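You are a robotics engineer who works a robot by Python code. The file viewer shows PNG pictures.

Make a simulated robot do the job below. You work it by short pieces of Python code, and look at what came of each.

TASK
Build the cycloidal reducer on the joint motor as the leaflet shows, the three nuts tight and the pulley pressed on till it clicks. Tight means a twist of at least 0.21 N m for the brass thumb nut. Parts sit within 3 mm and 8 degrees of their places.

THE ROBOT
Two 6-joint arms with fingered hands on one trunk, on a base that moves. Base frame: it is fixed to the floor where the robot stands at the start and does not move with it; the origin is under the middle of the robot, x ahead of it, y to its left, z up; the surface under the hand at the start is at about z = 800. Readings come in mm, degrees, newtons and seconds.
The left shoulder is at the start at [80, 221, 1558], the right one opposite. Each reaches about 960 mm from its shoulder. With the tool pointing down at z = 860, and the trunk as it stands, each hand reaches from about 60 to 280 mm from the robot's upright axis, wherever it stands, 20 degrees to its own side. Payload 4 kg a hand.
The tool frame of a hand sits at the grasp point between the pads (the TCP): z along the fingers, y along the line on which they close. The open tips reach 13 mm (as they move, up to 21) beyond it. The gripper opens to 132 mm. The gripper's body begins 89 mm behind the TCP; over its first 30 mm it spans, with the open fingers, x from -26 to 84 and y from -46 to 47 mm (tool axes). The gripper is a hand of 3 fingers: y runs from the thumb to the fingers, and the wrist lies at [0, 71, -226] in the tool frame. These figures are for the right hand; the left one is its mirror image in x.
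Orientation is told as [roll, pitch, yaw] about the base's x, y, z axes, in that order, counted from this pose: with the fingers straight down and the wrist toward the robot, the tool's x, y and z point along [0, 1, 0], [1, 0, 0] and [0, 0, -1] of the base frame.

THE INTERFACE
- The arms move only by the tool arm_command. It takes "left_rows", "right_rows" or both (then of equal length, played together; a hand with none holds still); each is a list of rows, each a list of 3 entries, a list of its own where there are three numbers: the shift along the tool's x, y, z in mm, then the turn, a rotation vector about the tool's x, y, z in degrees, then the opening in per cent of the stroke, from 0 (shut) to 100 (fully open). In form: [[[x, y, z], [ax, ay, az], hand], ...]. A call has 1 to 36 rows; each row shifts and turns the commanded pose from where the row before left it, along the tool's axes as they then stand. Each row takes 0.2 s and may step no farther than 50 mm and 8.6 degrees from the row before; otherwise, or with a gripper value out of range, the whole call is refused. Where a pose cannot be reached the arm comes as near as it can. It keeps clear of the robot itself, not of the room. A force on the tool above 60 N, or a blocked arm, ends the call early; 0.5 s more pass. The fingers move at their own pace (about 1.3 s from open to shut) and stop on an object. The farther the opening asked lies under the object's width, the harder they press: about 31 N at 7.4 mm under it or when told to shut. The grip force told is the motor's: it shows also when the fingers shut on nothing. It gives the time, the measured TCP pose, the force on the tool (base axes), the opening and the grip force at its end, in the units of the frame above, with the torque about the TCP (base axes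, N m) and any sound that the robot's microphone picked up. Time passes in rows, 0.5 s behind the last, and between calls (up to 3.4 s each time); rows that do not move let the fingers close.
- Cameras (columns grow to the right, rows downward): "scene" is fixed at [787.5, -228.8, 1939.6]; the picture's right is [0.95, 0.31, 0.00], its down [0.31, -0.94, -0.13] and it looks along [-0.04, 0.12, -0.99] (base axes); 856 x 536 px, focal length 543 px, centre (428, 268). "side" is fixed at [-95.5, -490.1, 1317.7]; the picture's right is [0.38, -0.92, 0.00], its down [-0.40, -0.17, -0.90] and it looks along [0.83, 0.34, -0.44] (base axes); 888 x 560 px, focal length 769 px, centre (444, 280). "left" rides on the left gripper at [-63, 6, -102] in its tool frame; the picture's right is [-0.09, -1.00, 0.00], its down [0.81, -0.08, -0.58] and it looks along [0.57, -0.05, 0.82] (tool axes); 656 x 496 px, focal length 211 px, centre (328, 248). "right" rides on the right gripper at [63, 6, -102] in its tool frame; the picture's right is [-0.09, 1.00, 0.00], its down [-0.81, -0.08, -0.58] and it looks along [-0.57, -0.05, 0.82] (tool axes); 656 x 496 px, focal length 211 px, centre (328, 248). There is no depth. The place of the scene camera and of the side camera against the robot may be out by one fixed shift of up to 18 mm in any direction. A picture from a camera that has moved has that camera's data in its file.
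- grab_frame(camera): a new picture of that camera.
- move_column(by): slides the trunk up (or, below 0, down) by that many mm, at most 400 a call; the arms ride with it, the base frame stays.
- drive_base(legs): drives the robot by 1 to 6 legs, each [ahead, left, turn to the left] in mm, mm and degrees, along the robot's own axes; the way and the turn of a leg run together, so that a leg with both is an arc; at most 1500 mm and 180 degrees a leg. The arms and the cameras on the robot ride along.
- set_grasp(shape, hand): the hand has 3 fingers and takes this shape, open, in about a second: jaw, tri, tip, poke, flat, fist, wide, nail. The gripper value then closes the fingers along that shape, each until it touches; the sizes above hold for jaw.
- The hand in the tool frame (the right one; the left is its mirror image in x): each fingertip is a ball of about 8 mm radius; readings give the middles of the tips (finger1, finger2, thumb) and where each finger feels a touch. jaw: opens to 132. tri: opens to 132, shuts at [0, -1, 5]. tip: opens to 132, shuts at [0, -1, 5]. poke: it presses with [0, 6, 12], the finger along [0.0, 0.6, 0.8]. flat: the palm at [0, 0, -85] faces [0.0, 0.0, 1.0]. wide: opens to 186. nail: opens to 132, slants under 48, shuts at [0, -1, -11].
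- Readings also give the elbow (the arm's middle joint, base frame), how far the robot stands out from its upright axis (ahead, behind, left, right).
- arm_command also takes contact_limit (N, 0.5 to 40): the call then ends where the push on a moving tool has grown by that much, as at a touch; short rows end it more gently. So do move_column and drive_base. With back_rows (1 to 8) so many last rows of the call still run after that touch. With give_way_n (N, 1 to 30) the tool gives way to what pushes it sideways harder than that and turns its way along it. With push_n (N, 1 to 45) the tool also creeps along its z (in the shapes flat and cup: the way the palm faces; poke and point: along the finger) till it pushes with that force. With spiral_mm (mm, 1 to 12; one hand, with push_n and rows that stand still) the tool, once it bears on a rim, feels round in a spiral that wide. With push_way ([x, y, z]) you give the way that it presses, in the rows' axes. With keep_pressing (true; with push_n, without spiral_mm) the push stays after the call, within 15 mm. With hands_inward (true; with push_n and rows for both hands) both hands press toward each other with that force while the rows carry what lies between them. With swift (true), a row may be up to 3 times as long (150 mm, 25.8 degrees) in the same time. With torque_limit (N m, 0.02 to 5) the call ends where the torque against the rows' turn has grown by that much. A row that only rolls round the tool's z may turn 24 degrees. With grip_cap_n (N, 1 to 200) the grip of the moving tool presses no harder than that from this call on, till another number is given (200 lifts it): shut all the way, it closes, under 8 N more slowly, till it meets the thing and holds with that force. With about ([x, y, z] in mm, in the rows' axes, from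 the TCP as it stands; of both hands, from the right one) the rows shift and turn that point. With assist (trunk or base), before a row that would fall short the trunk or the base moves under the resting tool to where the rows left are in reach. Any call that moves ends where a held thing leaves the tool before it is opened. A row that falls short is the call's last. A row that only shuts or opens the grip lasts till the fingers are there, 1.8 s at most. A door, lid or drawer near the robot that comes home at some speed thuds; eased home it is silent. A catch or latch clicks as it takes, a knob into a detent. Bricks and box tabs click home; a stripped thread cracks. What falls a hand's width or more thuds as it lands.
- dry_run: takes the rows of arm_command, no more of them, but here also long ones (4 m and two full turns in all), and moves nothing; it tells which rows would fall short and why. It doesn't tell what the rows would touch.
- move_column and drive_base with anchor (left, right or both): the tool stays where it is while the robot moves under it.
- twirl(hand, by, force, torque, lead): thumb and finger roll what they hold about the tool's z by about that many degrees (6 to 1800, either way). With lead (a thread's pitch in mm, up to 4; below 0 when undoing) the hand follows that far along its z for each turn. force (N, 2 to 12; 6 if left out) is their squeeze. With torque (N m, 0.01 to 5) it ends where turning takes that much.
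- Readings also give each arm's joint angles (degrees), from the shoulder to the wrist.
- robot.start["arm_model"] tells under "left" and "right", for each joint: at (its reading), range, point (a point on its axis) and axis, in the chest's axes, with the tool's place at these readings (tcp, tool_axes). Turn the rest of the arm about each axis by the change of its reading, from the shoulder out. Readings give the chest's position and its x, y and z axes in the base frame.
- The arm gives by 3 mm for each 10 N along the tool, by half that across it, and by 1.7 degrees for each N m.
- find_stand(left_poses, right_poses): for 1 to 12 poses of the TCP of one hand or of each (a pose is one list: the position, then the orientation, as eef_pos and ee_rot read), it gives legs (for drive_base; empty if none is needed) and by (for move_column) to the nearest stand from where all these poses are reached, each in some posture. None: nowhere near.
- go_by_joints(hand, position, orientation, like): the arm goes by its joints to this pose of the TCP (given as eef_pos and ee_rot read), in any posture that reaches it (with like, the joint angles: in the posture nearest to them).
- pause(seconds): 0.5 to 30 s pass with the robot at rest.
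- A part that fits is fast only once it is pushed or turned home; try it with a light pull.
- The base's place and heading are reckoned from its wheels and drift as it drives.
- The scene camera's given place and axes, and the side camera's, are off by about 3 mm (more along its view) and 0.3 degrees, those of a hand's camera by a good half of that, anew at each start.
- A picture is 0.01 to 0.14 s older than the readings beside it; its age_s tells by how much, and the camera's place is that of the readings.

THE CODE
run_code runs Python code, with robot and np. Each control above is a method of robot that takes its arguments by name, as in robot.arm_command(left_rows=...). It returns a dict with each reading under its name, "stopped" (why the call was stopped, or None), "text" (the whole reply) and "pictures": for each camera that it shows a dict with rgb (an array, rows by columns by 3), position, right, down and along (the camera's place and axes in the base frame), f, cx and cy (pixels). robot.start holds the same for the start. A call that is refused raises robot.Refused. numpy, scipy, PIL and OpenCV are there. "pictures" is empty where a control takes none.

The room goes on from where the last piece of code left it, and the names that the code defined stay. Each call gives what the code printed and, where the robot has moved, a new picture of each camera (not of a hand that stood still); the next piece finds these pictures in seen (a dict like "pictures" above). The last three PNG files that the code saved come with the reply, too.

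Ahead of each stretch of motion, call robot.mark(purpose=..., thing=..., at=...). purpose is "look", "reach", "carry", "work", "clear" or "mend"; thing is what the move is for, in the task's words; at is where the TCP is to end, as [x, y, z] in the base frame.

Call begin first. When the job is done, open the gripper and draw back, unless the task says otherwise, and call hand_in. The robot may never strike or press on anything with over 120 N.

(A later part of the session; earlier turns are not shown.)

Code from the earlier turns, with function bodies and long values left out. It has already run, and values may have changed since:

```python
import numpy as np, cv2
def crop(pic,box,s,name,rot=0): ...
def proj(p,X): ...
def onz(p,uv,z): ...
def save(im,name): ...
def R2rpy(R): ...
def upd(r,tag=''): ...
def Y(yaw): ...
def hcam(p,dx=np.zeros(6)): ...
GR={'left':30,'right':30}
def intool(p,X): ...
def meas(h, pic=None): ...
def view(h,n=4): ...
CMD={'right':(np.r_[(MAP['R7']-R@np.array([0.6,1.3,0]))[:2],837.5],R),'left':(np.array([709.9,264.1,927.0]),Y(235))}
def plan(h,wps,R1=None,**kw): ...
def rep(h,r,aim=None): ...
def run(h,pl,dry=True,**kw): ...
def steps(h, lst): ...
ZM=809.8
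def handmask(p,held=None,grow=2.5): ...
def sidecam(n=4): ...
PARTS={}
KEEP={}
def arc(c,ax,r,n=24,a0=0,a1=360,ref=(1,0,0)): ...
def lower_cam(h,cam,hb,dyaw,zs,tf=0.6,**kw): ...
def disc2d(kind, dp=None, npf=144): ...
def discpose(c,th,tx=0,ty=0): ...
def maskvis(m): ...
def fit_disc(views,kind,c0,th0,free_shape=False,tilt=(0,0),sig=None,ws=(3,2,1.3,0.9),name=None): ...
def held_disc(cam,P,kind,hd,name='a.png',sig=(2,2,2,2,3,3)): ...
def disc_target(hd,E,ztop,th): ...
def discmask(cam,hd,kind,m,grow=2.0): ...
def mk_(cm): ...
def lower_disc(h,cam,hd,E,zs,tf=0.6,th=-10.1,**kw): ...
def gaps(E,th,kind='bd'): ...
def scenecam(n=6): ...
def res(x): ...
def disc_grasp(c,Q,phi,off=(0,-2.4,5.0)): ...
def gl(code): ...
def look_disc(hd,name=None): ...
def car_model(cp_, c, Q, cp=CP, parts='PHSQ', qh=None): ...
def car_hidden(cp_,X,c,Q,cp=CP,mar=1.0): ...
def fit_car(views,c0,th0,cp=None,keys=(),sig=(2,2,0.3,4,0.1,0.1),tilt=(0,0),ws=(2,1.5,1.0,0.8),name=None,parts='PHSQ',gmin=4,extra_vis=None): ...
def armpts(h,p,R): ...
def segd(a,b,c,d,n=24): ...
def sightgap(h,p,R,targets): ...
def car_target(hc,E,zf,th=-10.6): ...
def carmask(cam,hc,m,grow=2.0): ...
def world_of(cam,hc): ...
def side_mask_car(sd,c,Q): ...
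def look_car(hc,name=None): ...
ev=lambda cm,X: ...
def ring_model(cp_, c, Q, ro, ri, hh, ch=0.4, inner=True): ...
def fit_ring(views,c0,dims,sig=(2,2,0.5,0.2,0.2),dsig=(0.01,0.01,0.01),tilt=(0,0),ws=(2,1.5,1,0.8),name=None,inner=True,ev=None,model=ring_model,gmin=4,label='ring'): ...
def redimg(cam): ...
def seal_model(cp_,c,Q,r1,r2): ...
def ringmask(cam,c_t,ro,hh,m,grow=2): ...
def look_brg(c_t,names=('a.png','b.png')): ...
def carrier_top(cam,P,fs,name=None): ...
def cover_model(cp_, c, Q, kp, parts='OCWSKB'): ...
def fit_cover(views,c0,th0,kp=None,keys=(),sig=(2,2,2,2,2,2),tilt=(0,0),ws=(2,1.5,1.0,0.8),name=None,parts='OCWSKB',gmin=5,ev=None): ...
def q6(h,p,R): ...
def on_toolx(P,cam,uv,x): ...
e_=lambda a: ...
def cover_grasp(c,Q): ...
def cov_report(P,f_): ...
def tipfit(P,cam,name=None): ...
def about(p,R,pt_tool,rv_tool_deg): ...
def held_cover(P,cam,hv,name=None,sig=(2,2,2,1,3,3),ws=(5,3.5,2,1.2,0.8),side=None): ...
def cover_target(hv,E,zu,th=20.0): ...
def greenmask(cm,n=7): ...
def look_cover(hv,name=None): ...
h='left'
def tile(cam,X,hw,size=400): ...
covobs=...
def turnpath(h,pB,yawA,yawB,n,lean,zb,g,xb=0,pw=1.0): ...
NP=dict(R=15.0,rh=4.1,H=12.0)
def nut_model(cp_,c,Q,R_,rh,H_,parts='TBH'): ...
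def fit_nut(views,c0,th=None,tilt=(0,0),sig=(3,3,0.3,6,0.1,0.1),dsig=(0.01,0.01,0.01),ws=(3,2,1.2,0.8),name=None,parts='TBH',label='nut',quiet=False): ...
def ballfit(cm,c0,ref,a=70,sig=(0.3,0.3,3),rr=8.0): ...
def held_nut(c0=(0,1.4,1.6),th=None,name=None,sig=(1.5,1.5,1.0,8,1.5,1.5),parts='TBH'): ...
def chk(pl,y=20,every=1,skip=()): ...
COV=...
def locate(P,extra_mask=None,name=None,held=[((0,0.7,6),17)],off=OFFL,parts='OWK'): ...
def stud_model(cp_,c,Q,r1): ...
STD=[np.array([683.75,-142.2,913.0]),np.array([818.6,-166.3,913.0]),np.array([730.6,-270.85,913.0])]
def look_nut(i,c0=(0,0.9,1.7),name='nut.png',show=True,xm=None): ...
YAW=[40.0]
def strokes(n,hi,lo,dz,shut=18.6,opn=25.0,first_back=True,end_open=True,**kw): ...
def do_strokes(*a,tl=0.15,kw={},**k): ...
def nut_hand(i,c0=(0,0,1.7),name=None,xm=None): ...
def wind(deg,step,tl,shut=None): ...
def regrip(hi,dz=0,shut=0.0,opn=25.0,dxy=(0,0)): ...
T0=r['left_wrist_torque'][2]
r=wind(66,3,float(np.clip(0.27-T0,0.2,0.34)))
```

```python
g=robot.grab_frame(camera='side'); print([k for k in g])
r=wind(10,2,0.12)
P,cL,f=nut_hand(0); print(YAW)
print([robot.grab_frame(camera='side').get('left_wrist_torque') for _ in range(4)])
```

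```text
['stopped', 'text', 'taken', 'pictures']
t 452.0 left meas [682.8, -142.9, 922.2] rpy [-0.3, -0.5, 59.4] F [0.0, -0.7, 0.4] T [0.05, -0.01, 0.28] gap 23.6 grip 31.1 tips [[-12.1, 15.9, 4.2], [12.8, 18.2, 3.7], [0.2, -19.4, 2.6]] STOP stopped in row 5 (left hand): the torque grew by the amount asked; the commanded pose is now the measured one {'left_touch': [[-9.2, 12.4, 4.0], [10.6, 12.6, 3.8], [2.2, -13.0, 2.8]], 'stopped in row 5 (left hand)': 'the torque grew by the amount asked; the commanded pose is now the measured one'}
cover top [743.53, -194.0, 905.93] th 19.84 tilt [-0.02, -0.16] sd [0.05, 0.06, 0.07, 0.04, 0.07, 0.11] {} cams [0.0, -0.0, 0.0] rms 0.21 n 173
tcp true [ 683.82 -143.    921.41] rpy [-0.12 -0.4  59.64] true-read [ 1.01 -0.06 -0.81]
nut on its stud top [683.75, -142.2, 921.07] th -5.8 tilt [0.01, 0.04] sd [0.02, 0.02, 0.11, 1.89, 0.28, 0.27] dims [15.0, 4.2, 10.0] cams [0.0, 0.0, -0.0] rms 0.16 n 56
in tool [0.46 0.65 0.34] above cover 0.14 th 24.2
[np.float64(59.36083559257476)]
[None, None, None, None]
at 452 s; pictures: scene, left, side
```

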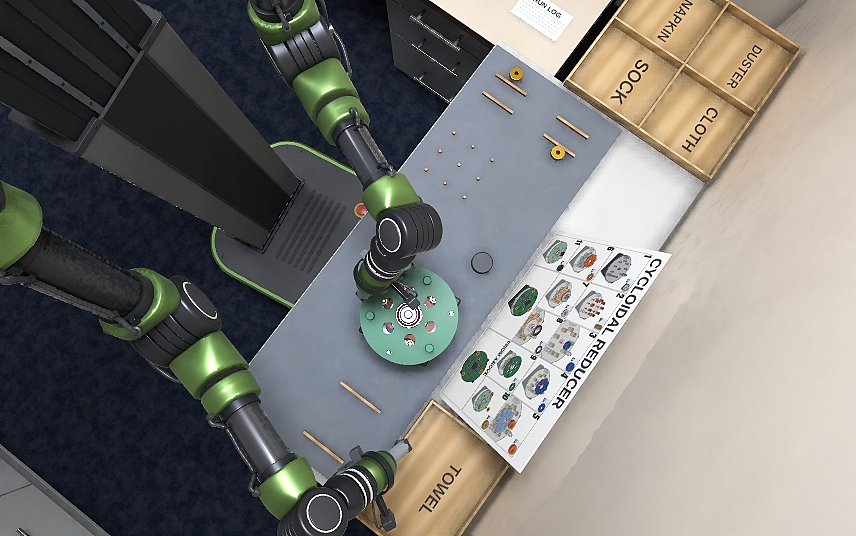

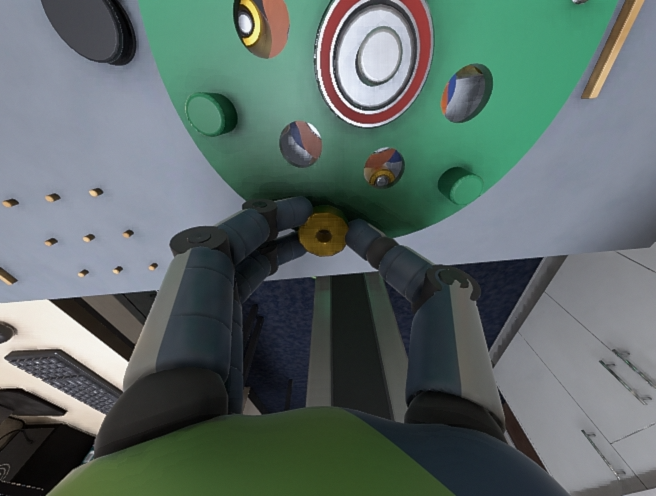

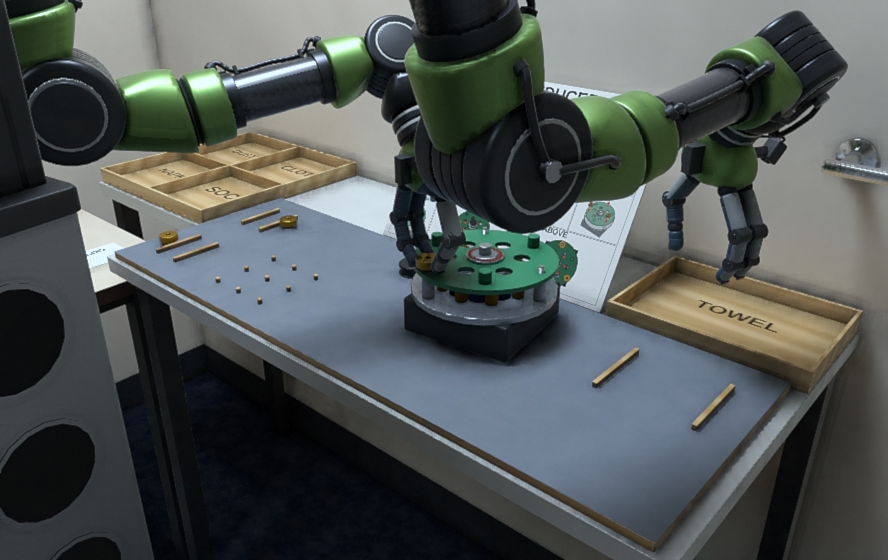

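```python
def sync(h): CMD[h]=meas(h)
sync(h); p0,R1=CMD[h]
covobs.append((STD[0][:2],15,ZM,921.2,'nut0'))
nBt=np.array([796.8,367.6,826.1])
pH=np.r_[nBt[:2]+[0.3,-1.8],852]
GR[h]=28.0
pl=plan(h,[p0+[0,0,38],[740,100,940],pH+[-3,-25,22],pH],Y(162),g=29,fillet=[28,150,22],n=19,rot_win=(0.14,0.92))
pl=([(p0,R1,28.0)]+pl[0],pl[1])
chk(pl,y=28,skip=('nut0',))
robot.mark(purpose='clear',thing='brass thumb nut',at=[float(v) for v in p0+[0,0,35]])
```

```text
[683.0, -143.0, 922.0] [-31.0, 4.0, 95.0, 39.0, -90.0, 104.0] step 0 0.0 mg 25 g 28 0 cover
[683.0, -143.0, 927.0] [-31.0, 4.0, 96.0, 39.0, -91.0, 104.0] step 5 0.0 mg 24 g 28 5 cover
[683.0, -142.0, 940.0] [-31.0, 4.0, 98.0, 39.0, -93.0, 106.0] step 13 0.0 mg 22 g 28 17 cover
[686.0, -129.0, 954.0] [-30.0, 3.0, 102.0, 39.0, -95.0, 107.0] step 19 1.3 mg 20 g 28 27 stud0
[692.0, -104.0, 957.0] [-26.0, 1.0, 105.0, 39.0, -95.0, 108.0] step 26 4.6 mg 20 g 28 29 stud0
[699.0, -73.0, 954.0] [-22.0, -2.0, 107.0, 39.0, -94.0, 109.0] step 32 5.7 mg 21 g 28 36 cover
[708.0, -37.0, 951.0] [-17.0, -5.0, 110.0, 38.0, -93.0, 110.0] step 36 6.7 mg 22 g 28 49 cover
[717.0, 1.0, 948.0] [-10.0, -7.0, 112.0, 38.0, -91.0, 111.0] step 40 7.4 mg 24 g 29 75 cover
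[726.0, 42.0, 943.0] [-3.0, -9.0, 113.0, 38.0, -90.0, 111.0] step 42 8.0 mg 25 g 29 99 
[736.0, 84.0, 937.0] [4.0, -11.0, 113.0, 38.0, -89.0, 111.0] step 44 8.4 mg 26 g 29 99 
[746.0, 127.0, 929.0] [11.0, -11.0, 112.0, 37.0, -87.0, 111.0] step 44 8.6 mg 28 g 29 99 
[755.0, 169.0, 920.0] [18.0, -11.0, 110.0, 37.0, -84.0, 112.0] step 44 8.6 mg 31 g 29 99 
[764.0, 209.0, 910.0] [24.0, -9.0, 107.0, 37.0, -82.0, 113.0] step 42 8.5 mg 33 g 29 99 
[773.0, 246.0, 900.0] [30.0, -8.0, 104.0, 36.0, -79.0, 114.0] step 40 8.1 mg 36 g 29 97 nB
[781.0, 281.0, 890.0] [34.0, -6.0, 101.0, 35.0, -76.0, 116.0] step 36 7.5 mg 39 g 29 67 nB
[787.0, 311.0, 882.0] [37.0, -4.0, 98.0, 35.0, -73.0, 118.0] step 32 6.8 mg 42 g 29 46 nB
[793.0, 336.0, 874.0] [40.0, -3.0, 94.0, 34.0, -69.0, 120.0] step 27 5.9 mg 46 g 29 32 nB
[795.0, 353.0, 863.0] [41.0, -1.0, 91.0, 33.0, -66.0, 122.0] step 20 4.7 mg 49 g 29 21 nB
[797.0, 362.0, 855.0] [42.0, -1.0, 89.0, 33.0, -64.0, 122.0] step 13 1.8 mg 50 g 29 14 nB
[797.0, 366.0, 852.0] [43.0, -0.0, 88.0, 33.0, -64.0, 121.0] step 5 0.0 mg 51 g 29 13 nB
at 452 s; pictures: none, as the robot has not moved
```

```python
GR[h]=28.0
pl=plan(h,[p0+[0,0,38],[740,100,940],pH+[-3,-25,22],pH],Y(162),g=29,fillet=[28,150,22],n=20,rot_win=(0.14,0.94))
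pl=([(p0,R1,28.0)]+pl[0],pl[1])
robot.mark(purpose='reach',thing='brass thumb nut',at=[float(nBt[0]),float(nBt[1]),828.0])
r=run(h,pl,grip_cap_n=8)
P=view(h); KEEP['nB0']=P; cam=hcam(P); cam['tcp']=P['tcp']
fB=fit_nut([(cam,handmask(P,None,1),0.001)],nBt+[0.5,-1,1.8],4.2,sig=(3,3,0.01,4,0.1,0.1),label='nB',parts='TBH',name='nB.png')
print('in tool',intool(cam,fB['c']))
f2=fit_nut([(cam,handmask(P,None,1),0.001)],fB['c'],fB['th'],sig=(3,3,3,4,0.1,0.1),label='nB',parts='TBH')
print('in tool (by size)',intool(cam,f2['c']))
crop(P,(200,100,460,360),4,'hand.png')
sd=sidecam(6); crop(sd,(400,210,575,330),6,'side.png')
```

```text
t 458.0 left meas [799.9, 363.9, 851.0] rpy [0.1, 0.3, 161.5] meas-aim [2.8, -1.9, -1.0] F [0.0, 0.1, 0.5] T [0.01, -0.02, 0.02] gap 37.3 grip 0.1 tips [[-11.8, 27.5, 4.8], [12.1, 26.9, 4.6], [-0.3, -27.9, 4.0]] 
nB top [797.94, 367.68, 827.9] th 5.1 tilt [0.0, -0.0] sd [0.09, 0.07, 0.01, 1.81, 0.1, 0.1] dims [15.0, 4.2, 10.0] cams [-0.0, -0.0, 0.0] rms 0.26 n 75
in tool [-3.042  3.159 23.093]
nB top [797.31, 366.0, 823.41] th 4.9 tilt [-0.01, 0.0] sd [0.09, 0.2, 0.45, 1.5, 0.1, 0.1] dims [15.0, 4.2, 10.0] cams [0.0, 0.0, 0.0] rms 0.19 n 89
in tool (by size) [-1.251  3.247 27.583]
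at 458 s; pictures: scene, left, side, nB.png, hand.png, side.png
```

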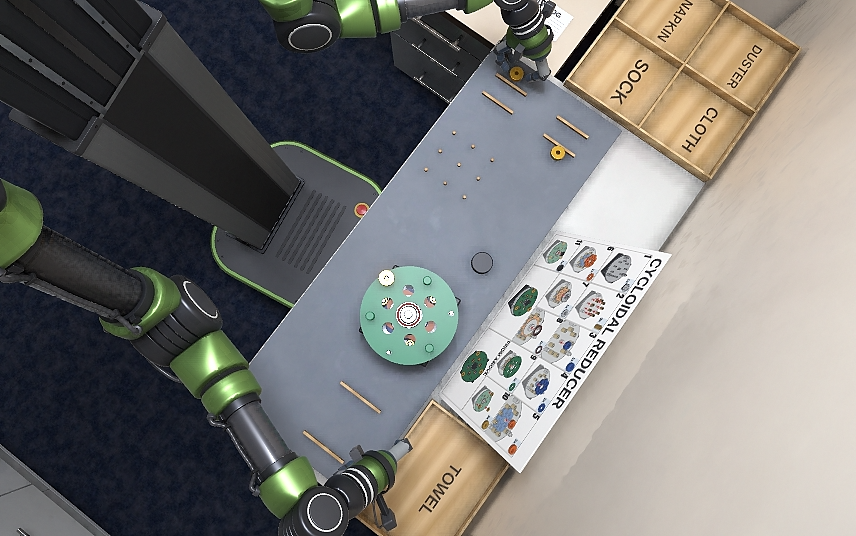

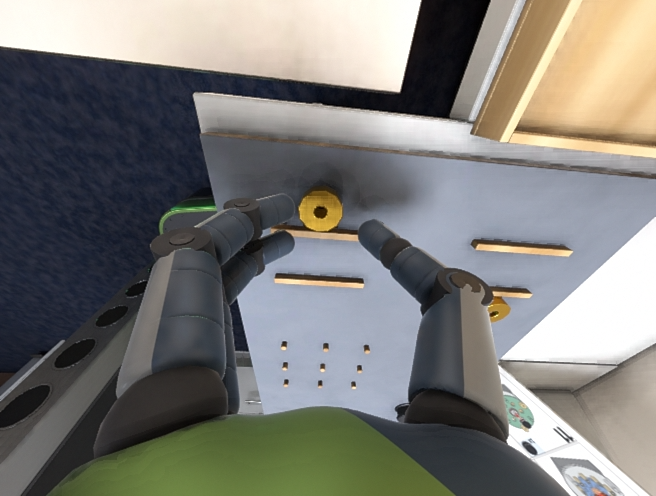

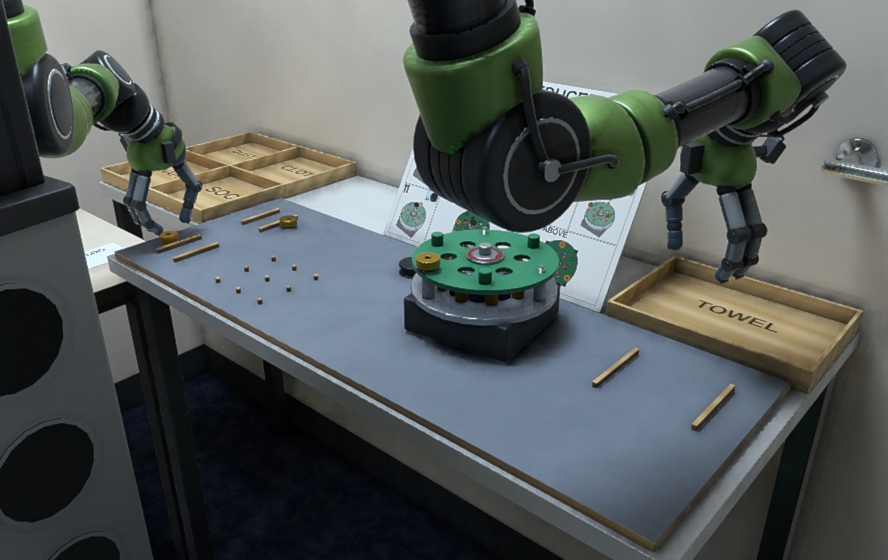

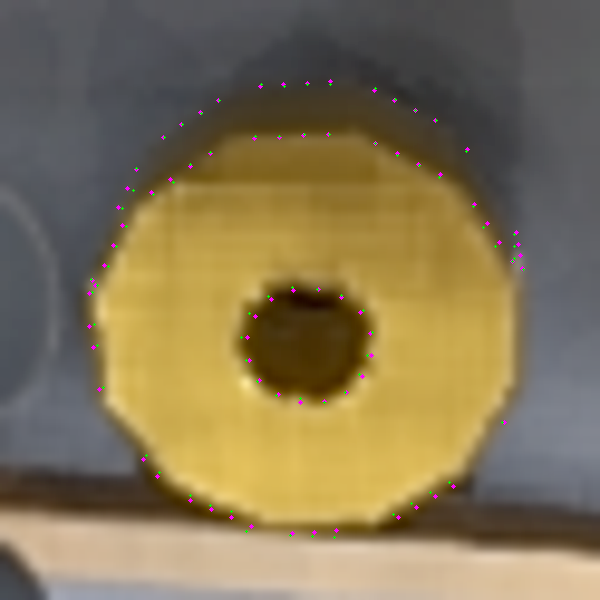

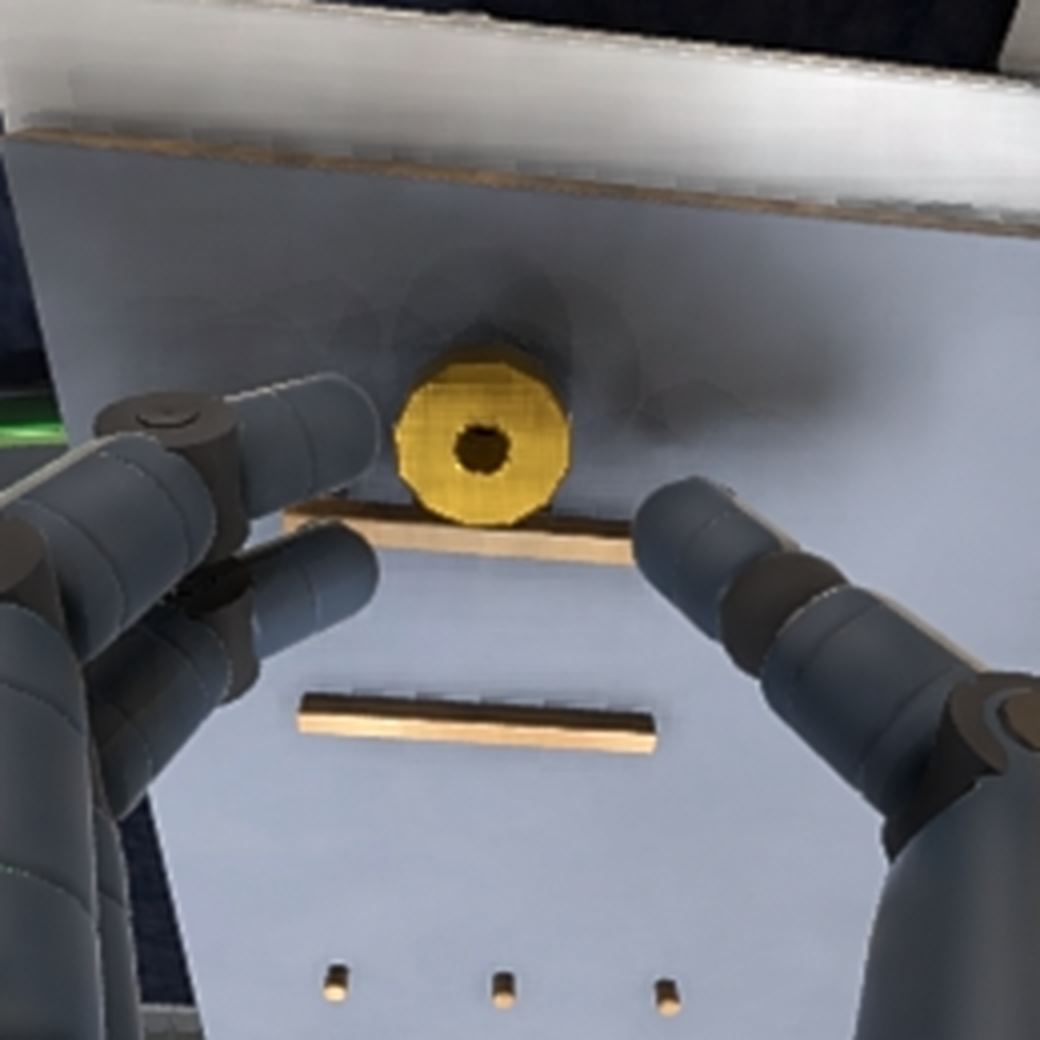

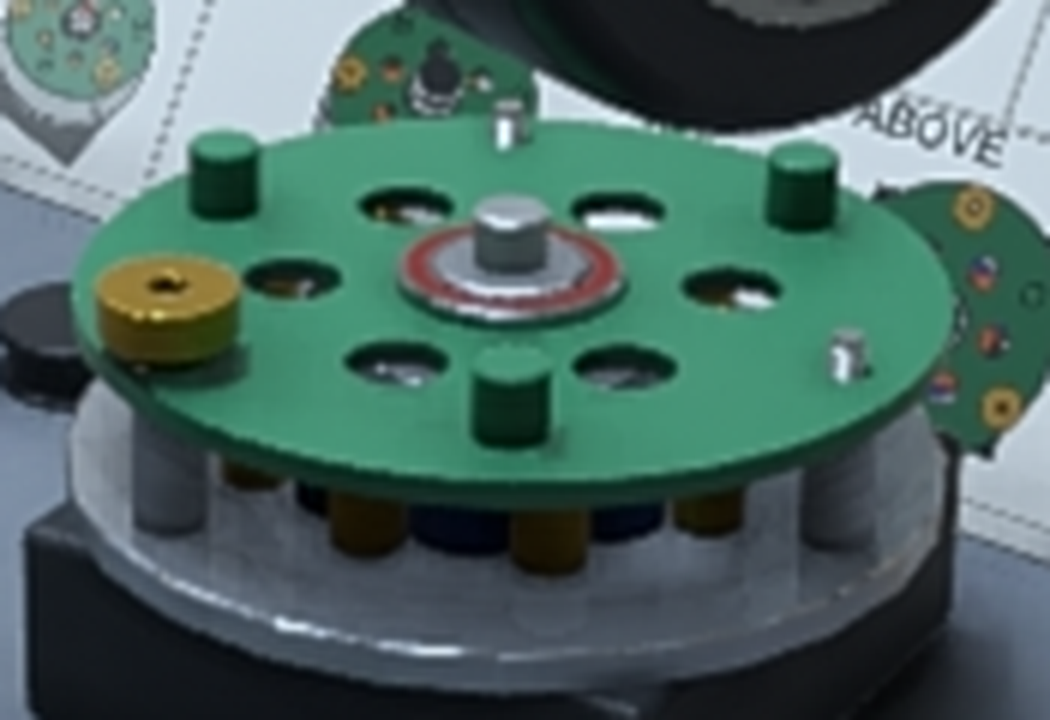

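```python
sd=sidecam(8); sc=scenecam(8)
NP.update(R=14.55); f2=fit_nut([(cam,handmask(P,None,1),0.001)],fB['c'],fB['th'],sig=(3,3,3,4,0.1,0.1),label='nB bright face',parts='TH'); NP.update(R=15.0)
print('in tool (by size)',intool(cam,f2['c']))
fs=fit_nut([(KEEP['side_cover2'],None,0.001,'TH'),(KEEP['scene_cover2'],None,0.001,'')],nBt,4,sig=(1,1,1,1,0.1,0.1),ws=(1.5,1,0.8),label='nB fixed cams')
t,R=cam['tcp']; off=fs['c']-f2['c']; print('fixed-read',off)
tb=t+R@np.array([0,-27.9,4.1])+off
x,sx,im=ballfit(sd,tb,R@np.array([0,1,0.6]),45,sig=(0.4,0.4,3)); print(x,sx); save(im,'ball.png')
for uv in [(271,229),(358,234.5),(271,233),(358,240.5)]: print(uv,np.round(intool(cam,onz(cam,np.array(uv,float),f2['c'][2]-9))-intool(cam,f2['c']),1))
# cover pose after the first nut
ms=greenmask(sd,5); ms[:236,452:]=1; ms[:,556:]=1; ms[248:276,412:444]=1
mc=greenmask(sc,5); mc[266:290,375:398]=1
COV=fit_cover([(sd,ms,0.02),(sc,mc,0.02)],COV['c'],COV['th'],tilt=(0,0),sig=(1.5,1.5,1.5,0.5,0.3,0.3),ws=(2,1.3,0.9,0.8),parts='OWK')
fit_nut([(sd,None,0.001,'TH'),(sc,None,0.001,'')],np.r_[STD[0][:2],921],24,sig=(1,1,1,1,1,1),ws=(1.5,1,0.8),label='nut0')
```

```text
nB bright face top [797.77, 367.7, 827.12] th 4.7 tilt [-0.01, 0.0] sd [0.09, 0.23, 0.49, 1.67, 0.1, 0.1] dims [14.55, 4.2, 10.0] cams [0.0, -0.0, 0.0] rms 0.18 n 64
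in tool (by size) [-3.013  3.332 23.871]
nB fixed cams top [796.4, 368.06, 825.03] th 4.0 tilt [0.01, -0.0] sd [0.28, 0.29, 0.2, 0.98, 0.1, 0.1] dims [15.0, 4.2, 10.0] cams [0.0, -0.0, 0.0, -0.0, 0.0, 0.0] rms 0.13 n 87
fixed-read [-1.37   0.351 -2.091]
[-0.155  0.163 -0.217] [0.331 0.32  0.341]
(271, 229) [20.9 35.3  8.9]
(358, 234.5) [ 20.  -29.2   9.2]
(271, 233) [24.3 35.5  8.9]
(358, 240.5) [ 25.3 -30.2   9.2]
cover top [744.71, -193.57, 904.95] th 20.02 tilt [-0.04, -0.07] sd [0.08, 0.06, 0.07, 0.07, 0.07, 0.06] {} cams [-0.0, 0.0, 0.0, 0.0, -0.0, -0.0] rms 0.16 n 589
nut0 top [683.83, -142.08, 920.66] th 24.0 tilt [-0.68, -0.98] sd [0.24, 0.16, 0.16, 0.97, 0.59, 0.54] dims [15.0, 4.2, 10.0] cams [-0.0, 0.0, 0.0, 0.0, -0.0, -0.0] rms 0.15 n 88
at 458 s; pictures: ball.png
```

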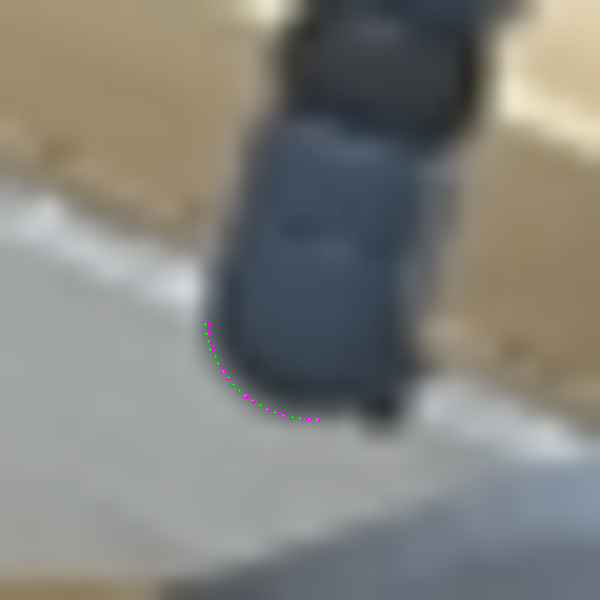

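```python
def down_to(cam,c_tool,yaw,tgt=(0,1.0,1.7),g=28,n=5):
    t,R=cam['tcp']; p0,Rc=CMD[h]; X=t+R@np.array(c_tool,float); R1=Y(yaw); d=X-R1@np.array(tgt)-t; p1=p0+d
    return plan(h,[p0+d*[1,1,0.4],p1],R1@R.T@Rc,g=g,fillet=8,n=n,g_win=(0,0.4),rot_win=(0,0.55)),p1
pl,p1=down_to(cam,(-3.05,3.3,23.7),154)
robot.mark(purpose='reach',thing='brass thumb nut',at=[float(v) for v in p1])
r=run(h,pl)
P=view(h); cam1=hcam(P); cam1['tcp']=P['tcp']
f1=fit_nut([(cam1,handmask(P,None,1),0.001)],f2['c']+[0,0,0.2],4.5,sig=(3,3,0.01,4,0.1,0.1),label='nB',parts='TBH',name='nB.png')
print('in tool',intool(cam1,f1['c']))
f3=fit_nut([(cam1,handmask(P,None,1),0.001)],f1['c'],f1['th'],sig=(3,3,3,4,0.1,0.1),label='nB',parts='TBH')
print('in tool (by size)',intool(cam1,f3['c']))
crop(P,(230,140,430,340),5,'hand.png')
```

```text
t 459.5 left meas [800.1, 367.3, 828.8] rpy [0.1, 0.2, 154.0] meas-aim [4.2, -1.9, -1.2] F [-0.3, 1.1, 0.2] T [-0.02, -0.03, -0.06] gap 37.3 grip 0.1 tips [[-11.8, 27.5, 4.8], [12.1, 26.9, 4.6], [-0.3, -27.9, 4.0]] 
nB top [798.09, 367.39, 827.32] th 4.2 tilt [0.0, -0.0] sd [0.05, 0.06, 0.01, 1.19, 0.1, 0.1] dims [15.0, 4.2, 10.0] cams [-0.0, 0.0, 0.0] rms 0.17 n 96
in tool [0.826 1.891 1.49 ]
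nB top [797.82, 366.72, 825.81] th 4.6 tilt [0.0, 0.0] sd [0.1, 0.18, 0.35, 1.22, 0.1, 0.1] dims [15.0, 4.2, 10.0] cams [0.0, 0.0, 0.0] rms 0.18 n 92
in tool (by size) [1.547 1.843 3.006]
at 459 s; pictures: scene, left, side, nB.png, hand.png
```

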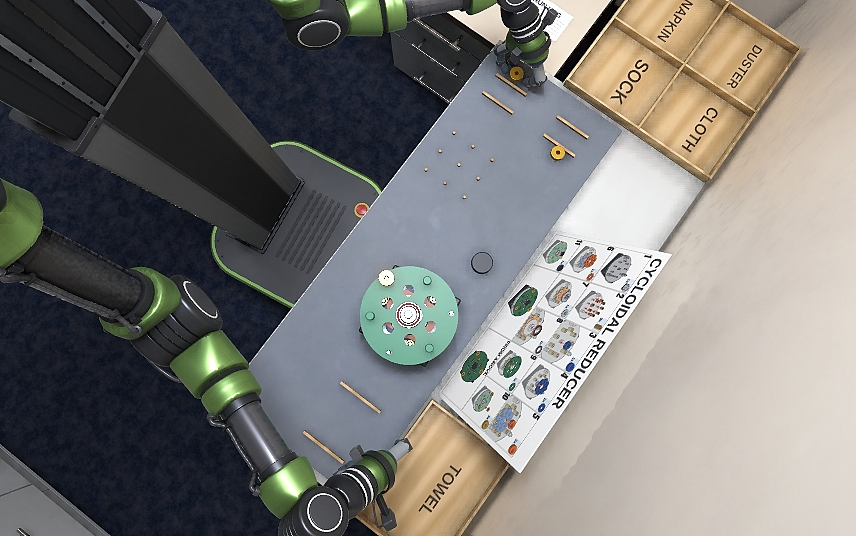

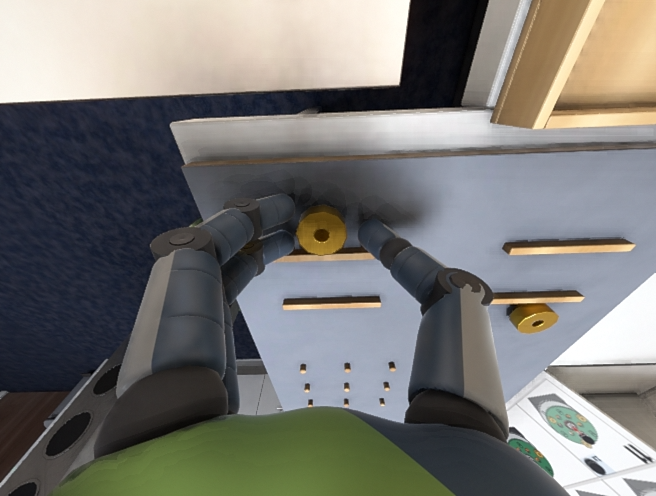

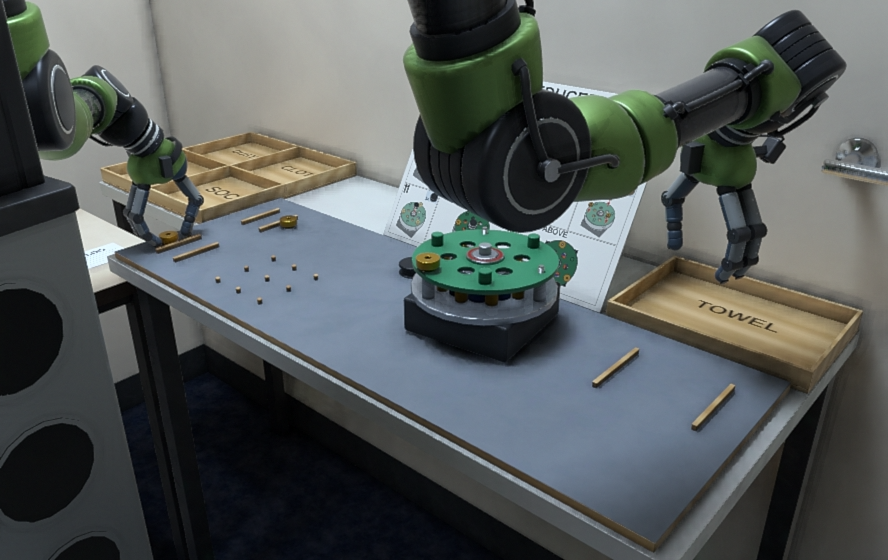

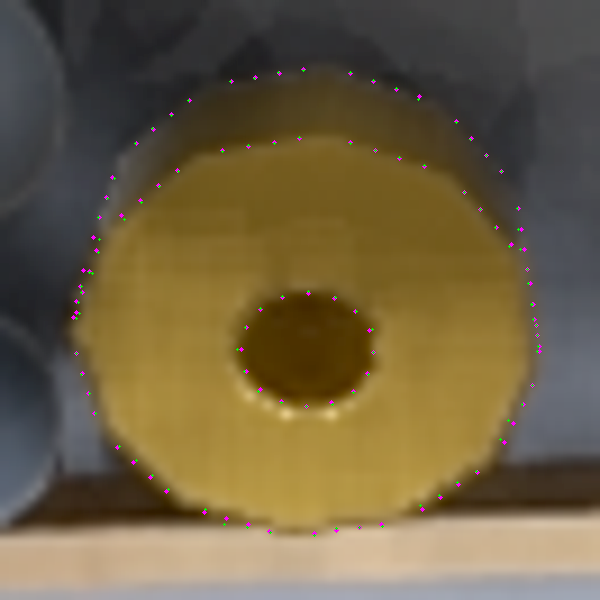

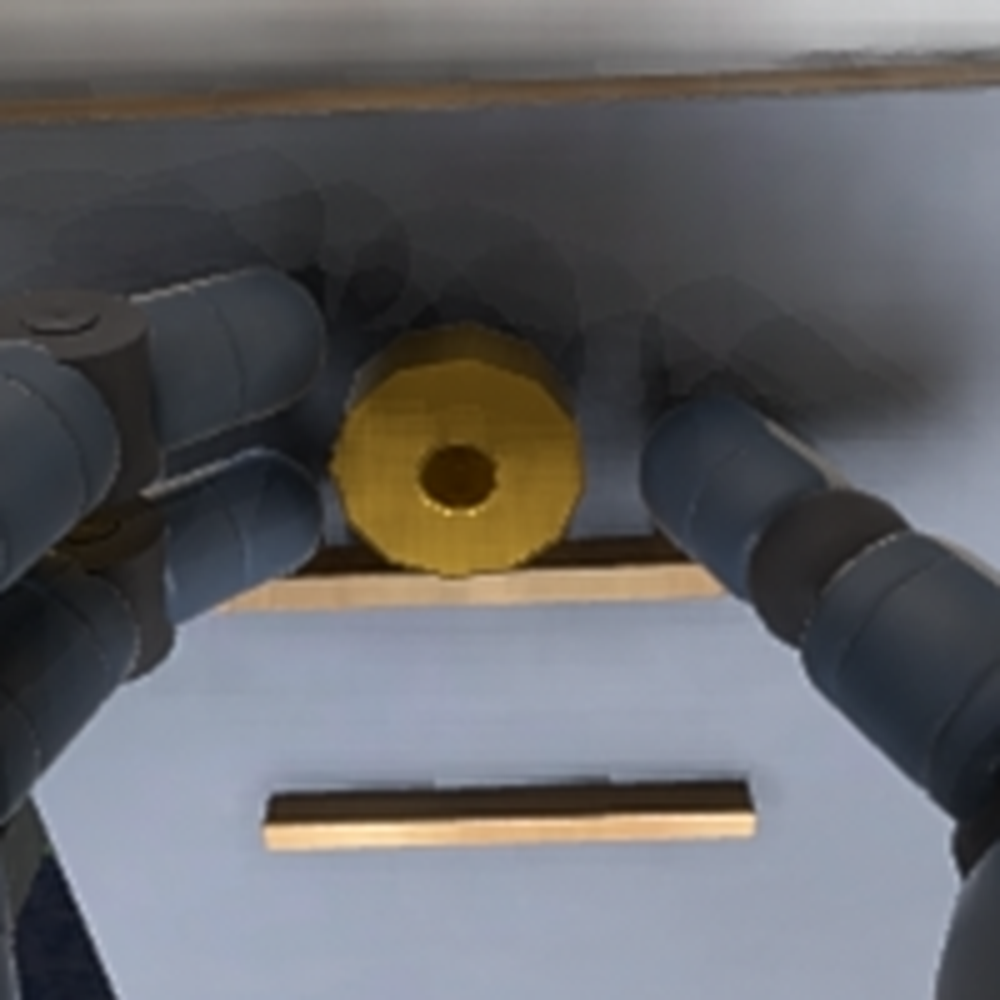

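```python
r=run(h,steps(h,[(None,None,0)]),grip_cap_n=8)
P,cam1,hn=held_nut((0,0.8,1.7),4.3,name='nB.png')
PARTS.pop('nB',None)
p0,R1=CMD[h]
pS=np.r_[STD[2][:2]+[-2.0,-1.0],937.5]
pl=plan(h,[p0+[0,0,50],[775,100,945],np.r_[pS[0]+5,pS[1]+45,962],pS],Y(90),fillet=[35,150,30],n=23,rot_win=(0.12,0.85))
chk(pl)
```

```text
t 461.0 left meas [799.9, 366.9, 828.6] rpy [0.1, 0.2, 154.0] meas-aim [3.9, -2.3, -1.4] F [0.2, -0.9, -0.1] T [-0.04, -0.01, -0.03] gap 22.3 grip 5.3 tips [[-12.0, 17.9, 5.3], [11.5, 19.3, 5.4], [0.4, -19.1, 4.3]] {'left_mean force': [-0.16, 0.26, 0.31], 'left_touch': [[-7.6, 14.8, 5.6], [8.1, 15.0, 4.5], [-0.8, -11.5, 4.5]], 'right_mean force': [0.26, -0.17, 0.11]}
nut top [797.99, 366.99, 827.62] th 3.9 tilt [-0.18, -0.97] sd [0.12, 0.24, 0.45, 1.53, 0.68, 0.78] dims [15.0, 4.2, 10.0] cams [0.0, 0.0, -0.0] rms 0.18 n 62
in tool [0.74 1.74 0.95] axis lean in tool (deg) [-0.35 -0.78]
[796.0, 369.0, 834.0] [43.0, 1.0, 83.0, 37.0, -66.0, 111.0] step 4 0.0 mg 49 g 0 76 tray
[796.0, 369.0, 845.0] [43.0, 1.0, 85.0, 36.0, -68.0, 113.0] step 11 0.0 mg 47 g 0 81 tray
[796.0, 366.0, 862.0] [43.0, 1.0, 89.0, 35.0, -70.0, 114.0] step 17 0.5 mg 45 g 0 88 tray
[794.0, 350.0, 879.0] [41.0, -1.0, 93.0, 35.0, -73.0, 116.0] step 23 2.4 mg 42 g 0 99 
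[792.0, 325.0, 891.0] [38.0, -3.0, 97.0, 35.0, -75.0, 117.0] step 28 3.0 mg 40 g 0 99 
[790.0, 293.0, 898.0] [34.0, -5.0, 101.0, 34.0, -76.0, 118.0] step 33 3.5 mg 39 g 0 99 
[787.0, 257.0, 907.0] [30.0, -6.0, 104.0, 34.0, -76.0, 120.0] step 37 3.9 mg 39 g 0 99 
[784.0, 218.0, 916.0] [24.0, -8.0, 107.0, 33.0, -77.0, 122.0] step 40 4.3 mg 38 g 0 99 
[781.0, 177.0, 925.0] [17.0, -9.0, 109.0, 33.0, -77.0, 124.0] step 42 4.5 mg 38 g 0 99 
[777.0, 134.0, 933.0] [11.0, -9.0, 111.0, 32.0, -77.0, 127.0] step 44 4.7 mg 36 g 0 99 
[772.0, 90.0, 939.0] [3.0, -9.0, 111.0, 30.0, -77.0, 130.0] step 45 4.8 mg 36 g 0 99 
[767.0, 45.0, 945.0] [-4.0, -7.0, 111.0, 29.0, -76.0, 132.0] step 45 4.8 mg 36 g 0 99 
[762.0, 1.0, 949.0] [-11.0, -5.0, 110.0, 28.0, -76.0, 134.0] step 45 4.7 mg 37 g 0 83 cover
[757.0, -43.0, 952.0] [-17.0, -3.0, 107.0, 28.0, -76.0, 136.0] step 44 4.6 mg 36 g 0 48 cover
[752.0, -84.0, 955.0] [-22.0, 0.0, 105.0, 27.0, -75.0, 137.0] step 42 4.3 mg 35 g 0 21 knob
[747.0, -124.0, 957.0] [-27.0, 4.0, 101.0, 27.0, -75.0, 137.0] step 40 4.0 mg 35 g 0 22 knob
[742.0, -160.0, 959.0] [-31.0, 7.0, 97.0, 27.0, -74.0, 137.0] step 37 3.6 mg 35 g 0 20 shaft
[738.0, -193.0, 960.0] [-34.0, 10.0, 93.0, 27.0, -74.0, 137.0] step 33 3.2 mg 35 g 0 22 shaft
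[734.0, -221.0, 959.0] [-36.0, 13.0, 89.0, 27.0, -73.0, 136.0] step 28 2.6 mg 36 g 0 19 shaft
[732.0, -243.0, 952.0] [-38.0, 16.0, 85.0, 27.0, -71.0, 136.0] step 23 1.2 mg 36 g 0 19 shaft
[730.0, -259.0, 945.0] [-40.0, 17.0, 81.0, 27.0, -68.0, 136.0] step 18 0.0 mg 36 g 0 16 stud2
[729.0, -269.0, 939.0] [-41.0, 18.0, 79.0, 26.0, -67.0, 137.0] step 11 0.0 mg 35 g 0 14 stud2
[729.0, -272.0, 938.0] [-41.0, 19.0, 78.0, 26.0, -66.0, 137.0] step 4 0.0 mg 35 g 0 14 stud2
at 461 s; pictures: scene, left, side, nB.png
```

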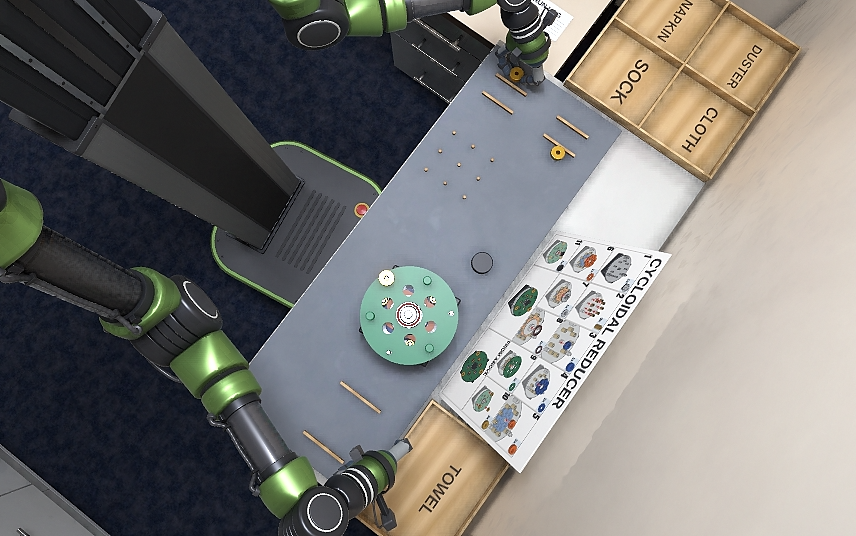

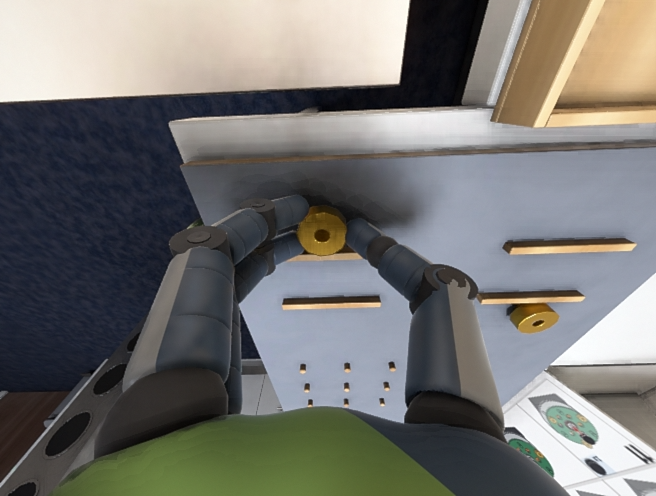

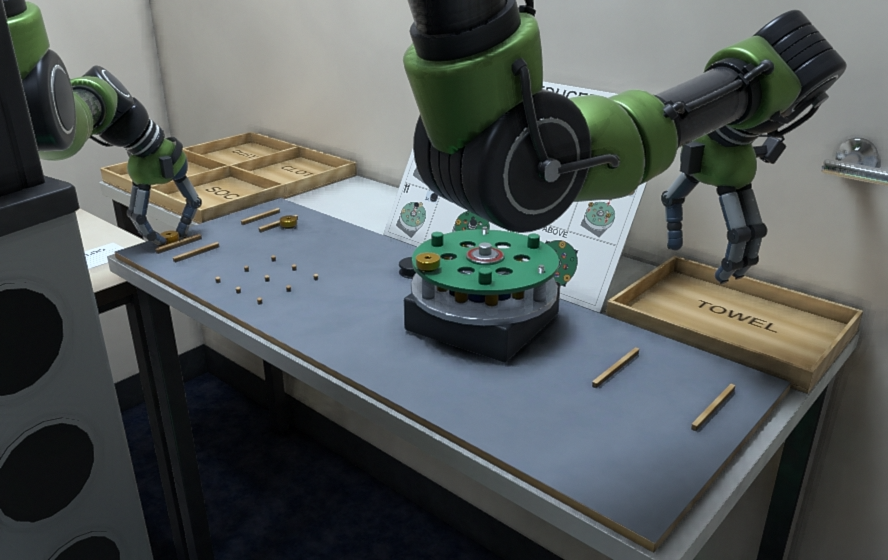

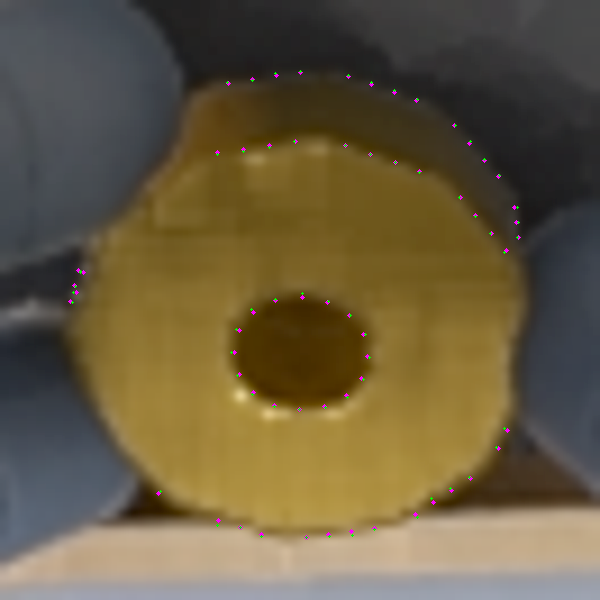

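```python
robot.mark(purpose='carry',thing='brass thumb nut',at=[float(STD[2][0]),float(STD[2][1]),928.0])
r=run(h,pl)
def nutmask(P,idx):
    cam=hcam(P); m=np.zeros(P['rgb'].shape[:2],np.uint8)
    for i in idx:
        X=np.vstack([arc(np.r_[STD[i][:2],z],(0,0,1),19,16)[0] for z in (905,924)])
        if ((X-cam['position'])@cam['along']).min()>10: cv2.fillConvexPoly(m,cv2.convexHull(np.clip(proj(cam,X),-3000,3000).astype(np.int32)),1)
    return m
ON=[0]
def look_nut(i,c0=(0,0.9,1.7),name='nut.png',show=True,side=True):
    P=view(h); cL=locate(P,extra_mask=nutmask(P,ON),name='loc.png' if show else None); t,R=cL['tcp']; sd=sidecam(8); m=handmask(P,None,0.5)
    f=fit_nut([(cL,m,0.001)],t+R@np.array(c0,float),None,sig=(2,2,0.5,8,1.5,1.5),ws=(2.5,1.8,1.2,0.8),label='nut by hand',name=None if side else name)
    if side: f=fit_nut([(cL,m,0.05),(sd,None,0.1,'TH')],f['c'],f['th'],sig=(2,2,2,8,2,2),ws=(2,1.2,0.8),name=name,label='nut by both')
    b=f['c']-16*f['Q'][:,2]; print('in tool',np.round(intool(cL,f['c']),2),'top-stud',np.round(f['c'][:2]-STD[i][:2],2),'bottom-stud',np.round(b-STD[i],2),'above cover %.2f'%(b[2]-904.93))
    if show:
        u,v=proj(sd,STD[i]).astype(int); crop(sd,(u-45,v-50,u+45,v+30),11,'side.png')
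    return P,cL,f,sd
P,cL,f,sd=look_nut(2,(0.5,1.2,1.6))
```

```text
t 466.5 left meas [727.2, -273.3, 938.1] rpy [0.0, 0.5, 89.6] meas-aim [-1.4, -1.5, 0.6] F [0.2, 0.2, 0.1] T [-0.01, 0.0, 0.0] gap 21.1 grip 7.7 tips [[-12.0, 17.9, 5.3], [12.0, 18.8, 5.0], [-0.3, -17.8, 3.5]] {'left_touch': [[-6.6, 15.6, 4.4], [8.5, 15.4, 5.7], [-1.2, -12.1, 4.1]]}
cover top [744.37, -194.11, 905.51] th 19.87 tilt [-0.18, -0.1] sd [0.03, 0.04, 0.09, 0.03, 0.06, 0.07] {} cams [-0.0, 0.0, 0.0] rms 0.19 n 200
tcp true [ 727.76 -272.9   937.32] rpy [ 0.04  0.34 89.76] true-read [ 0.57  0.41 -0.74]
nut by hand top [726.96, -271.29, 935.82] th 1.8 tilt [-0.06, 0.24] sd [0.2, 0.1, 0.35, 1.66, 0.81, 0.57] dims [15.0, 4.2, 10.0] cams [-0.0, -0.0, -0.0] rms 0.13 n 60
nut by both top [726.93, -271.26, 935.79] th 2.1 tilt [-0.33, -0.06] sd [0.1, 0.09, 0.13, 1.55, 0.57, 0.42] dims [15.0, 4.2, 10.0] cams [-0.0, 0.0, -0.0, 0.0, -0.0, 0.0] rms 0.16 n 122
in tool [0.83 1.65 1.51] top-stud [-3.67 -0.41] bottom-stud [-3.65 -0.5   6.79] above cover 14.86
at 467 s; pictures: scene, left, side, loc.png, nut.png, side.png
```

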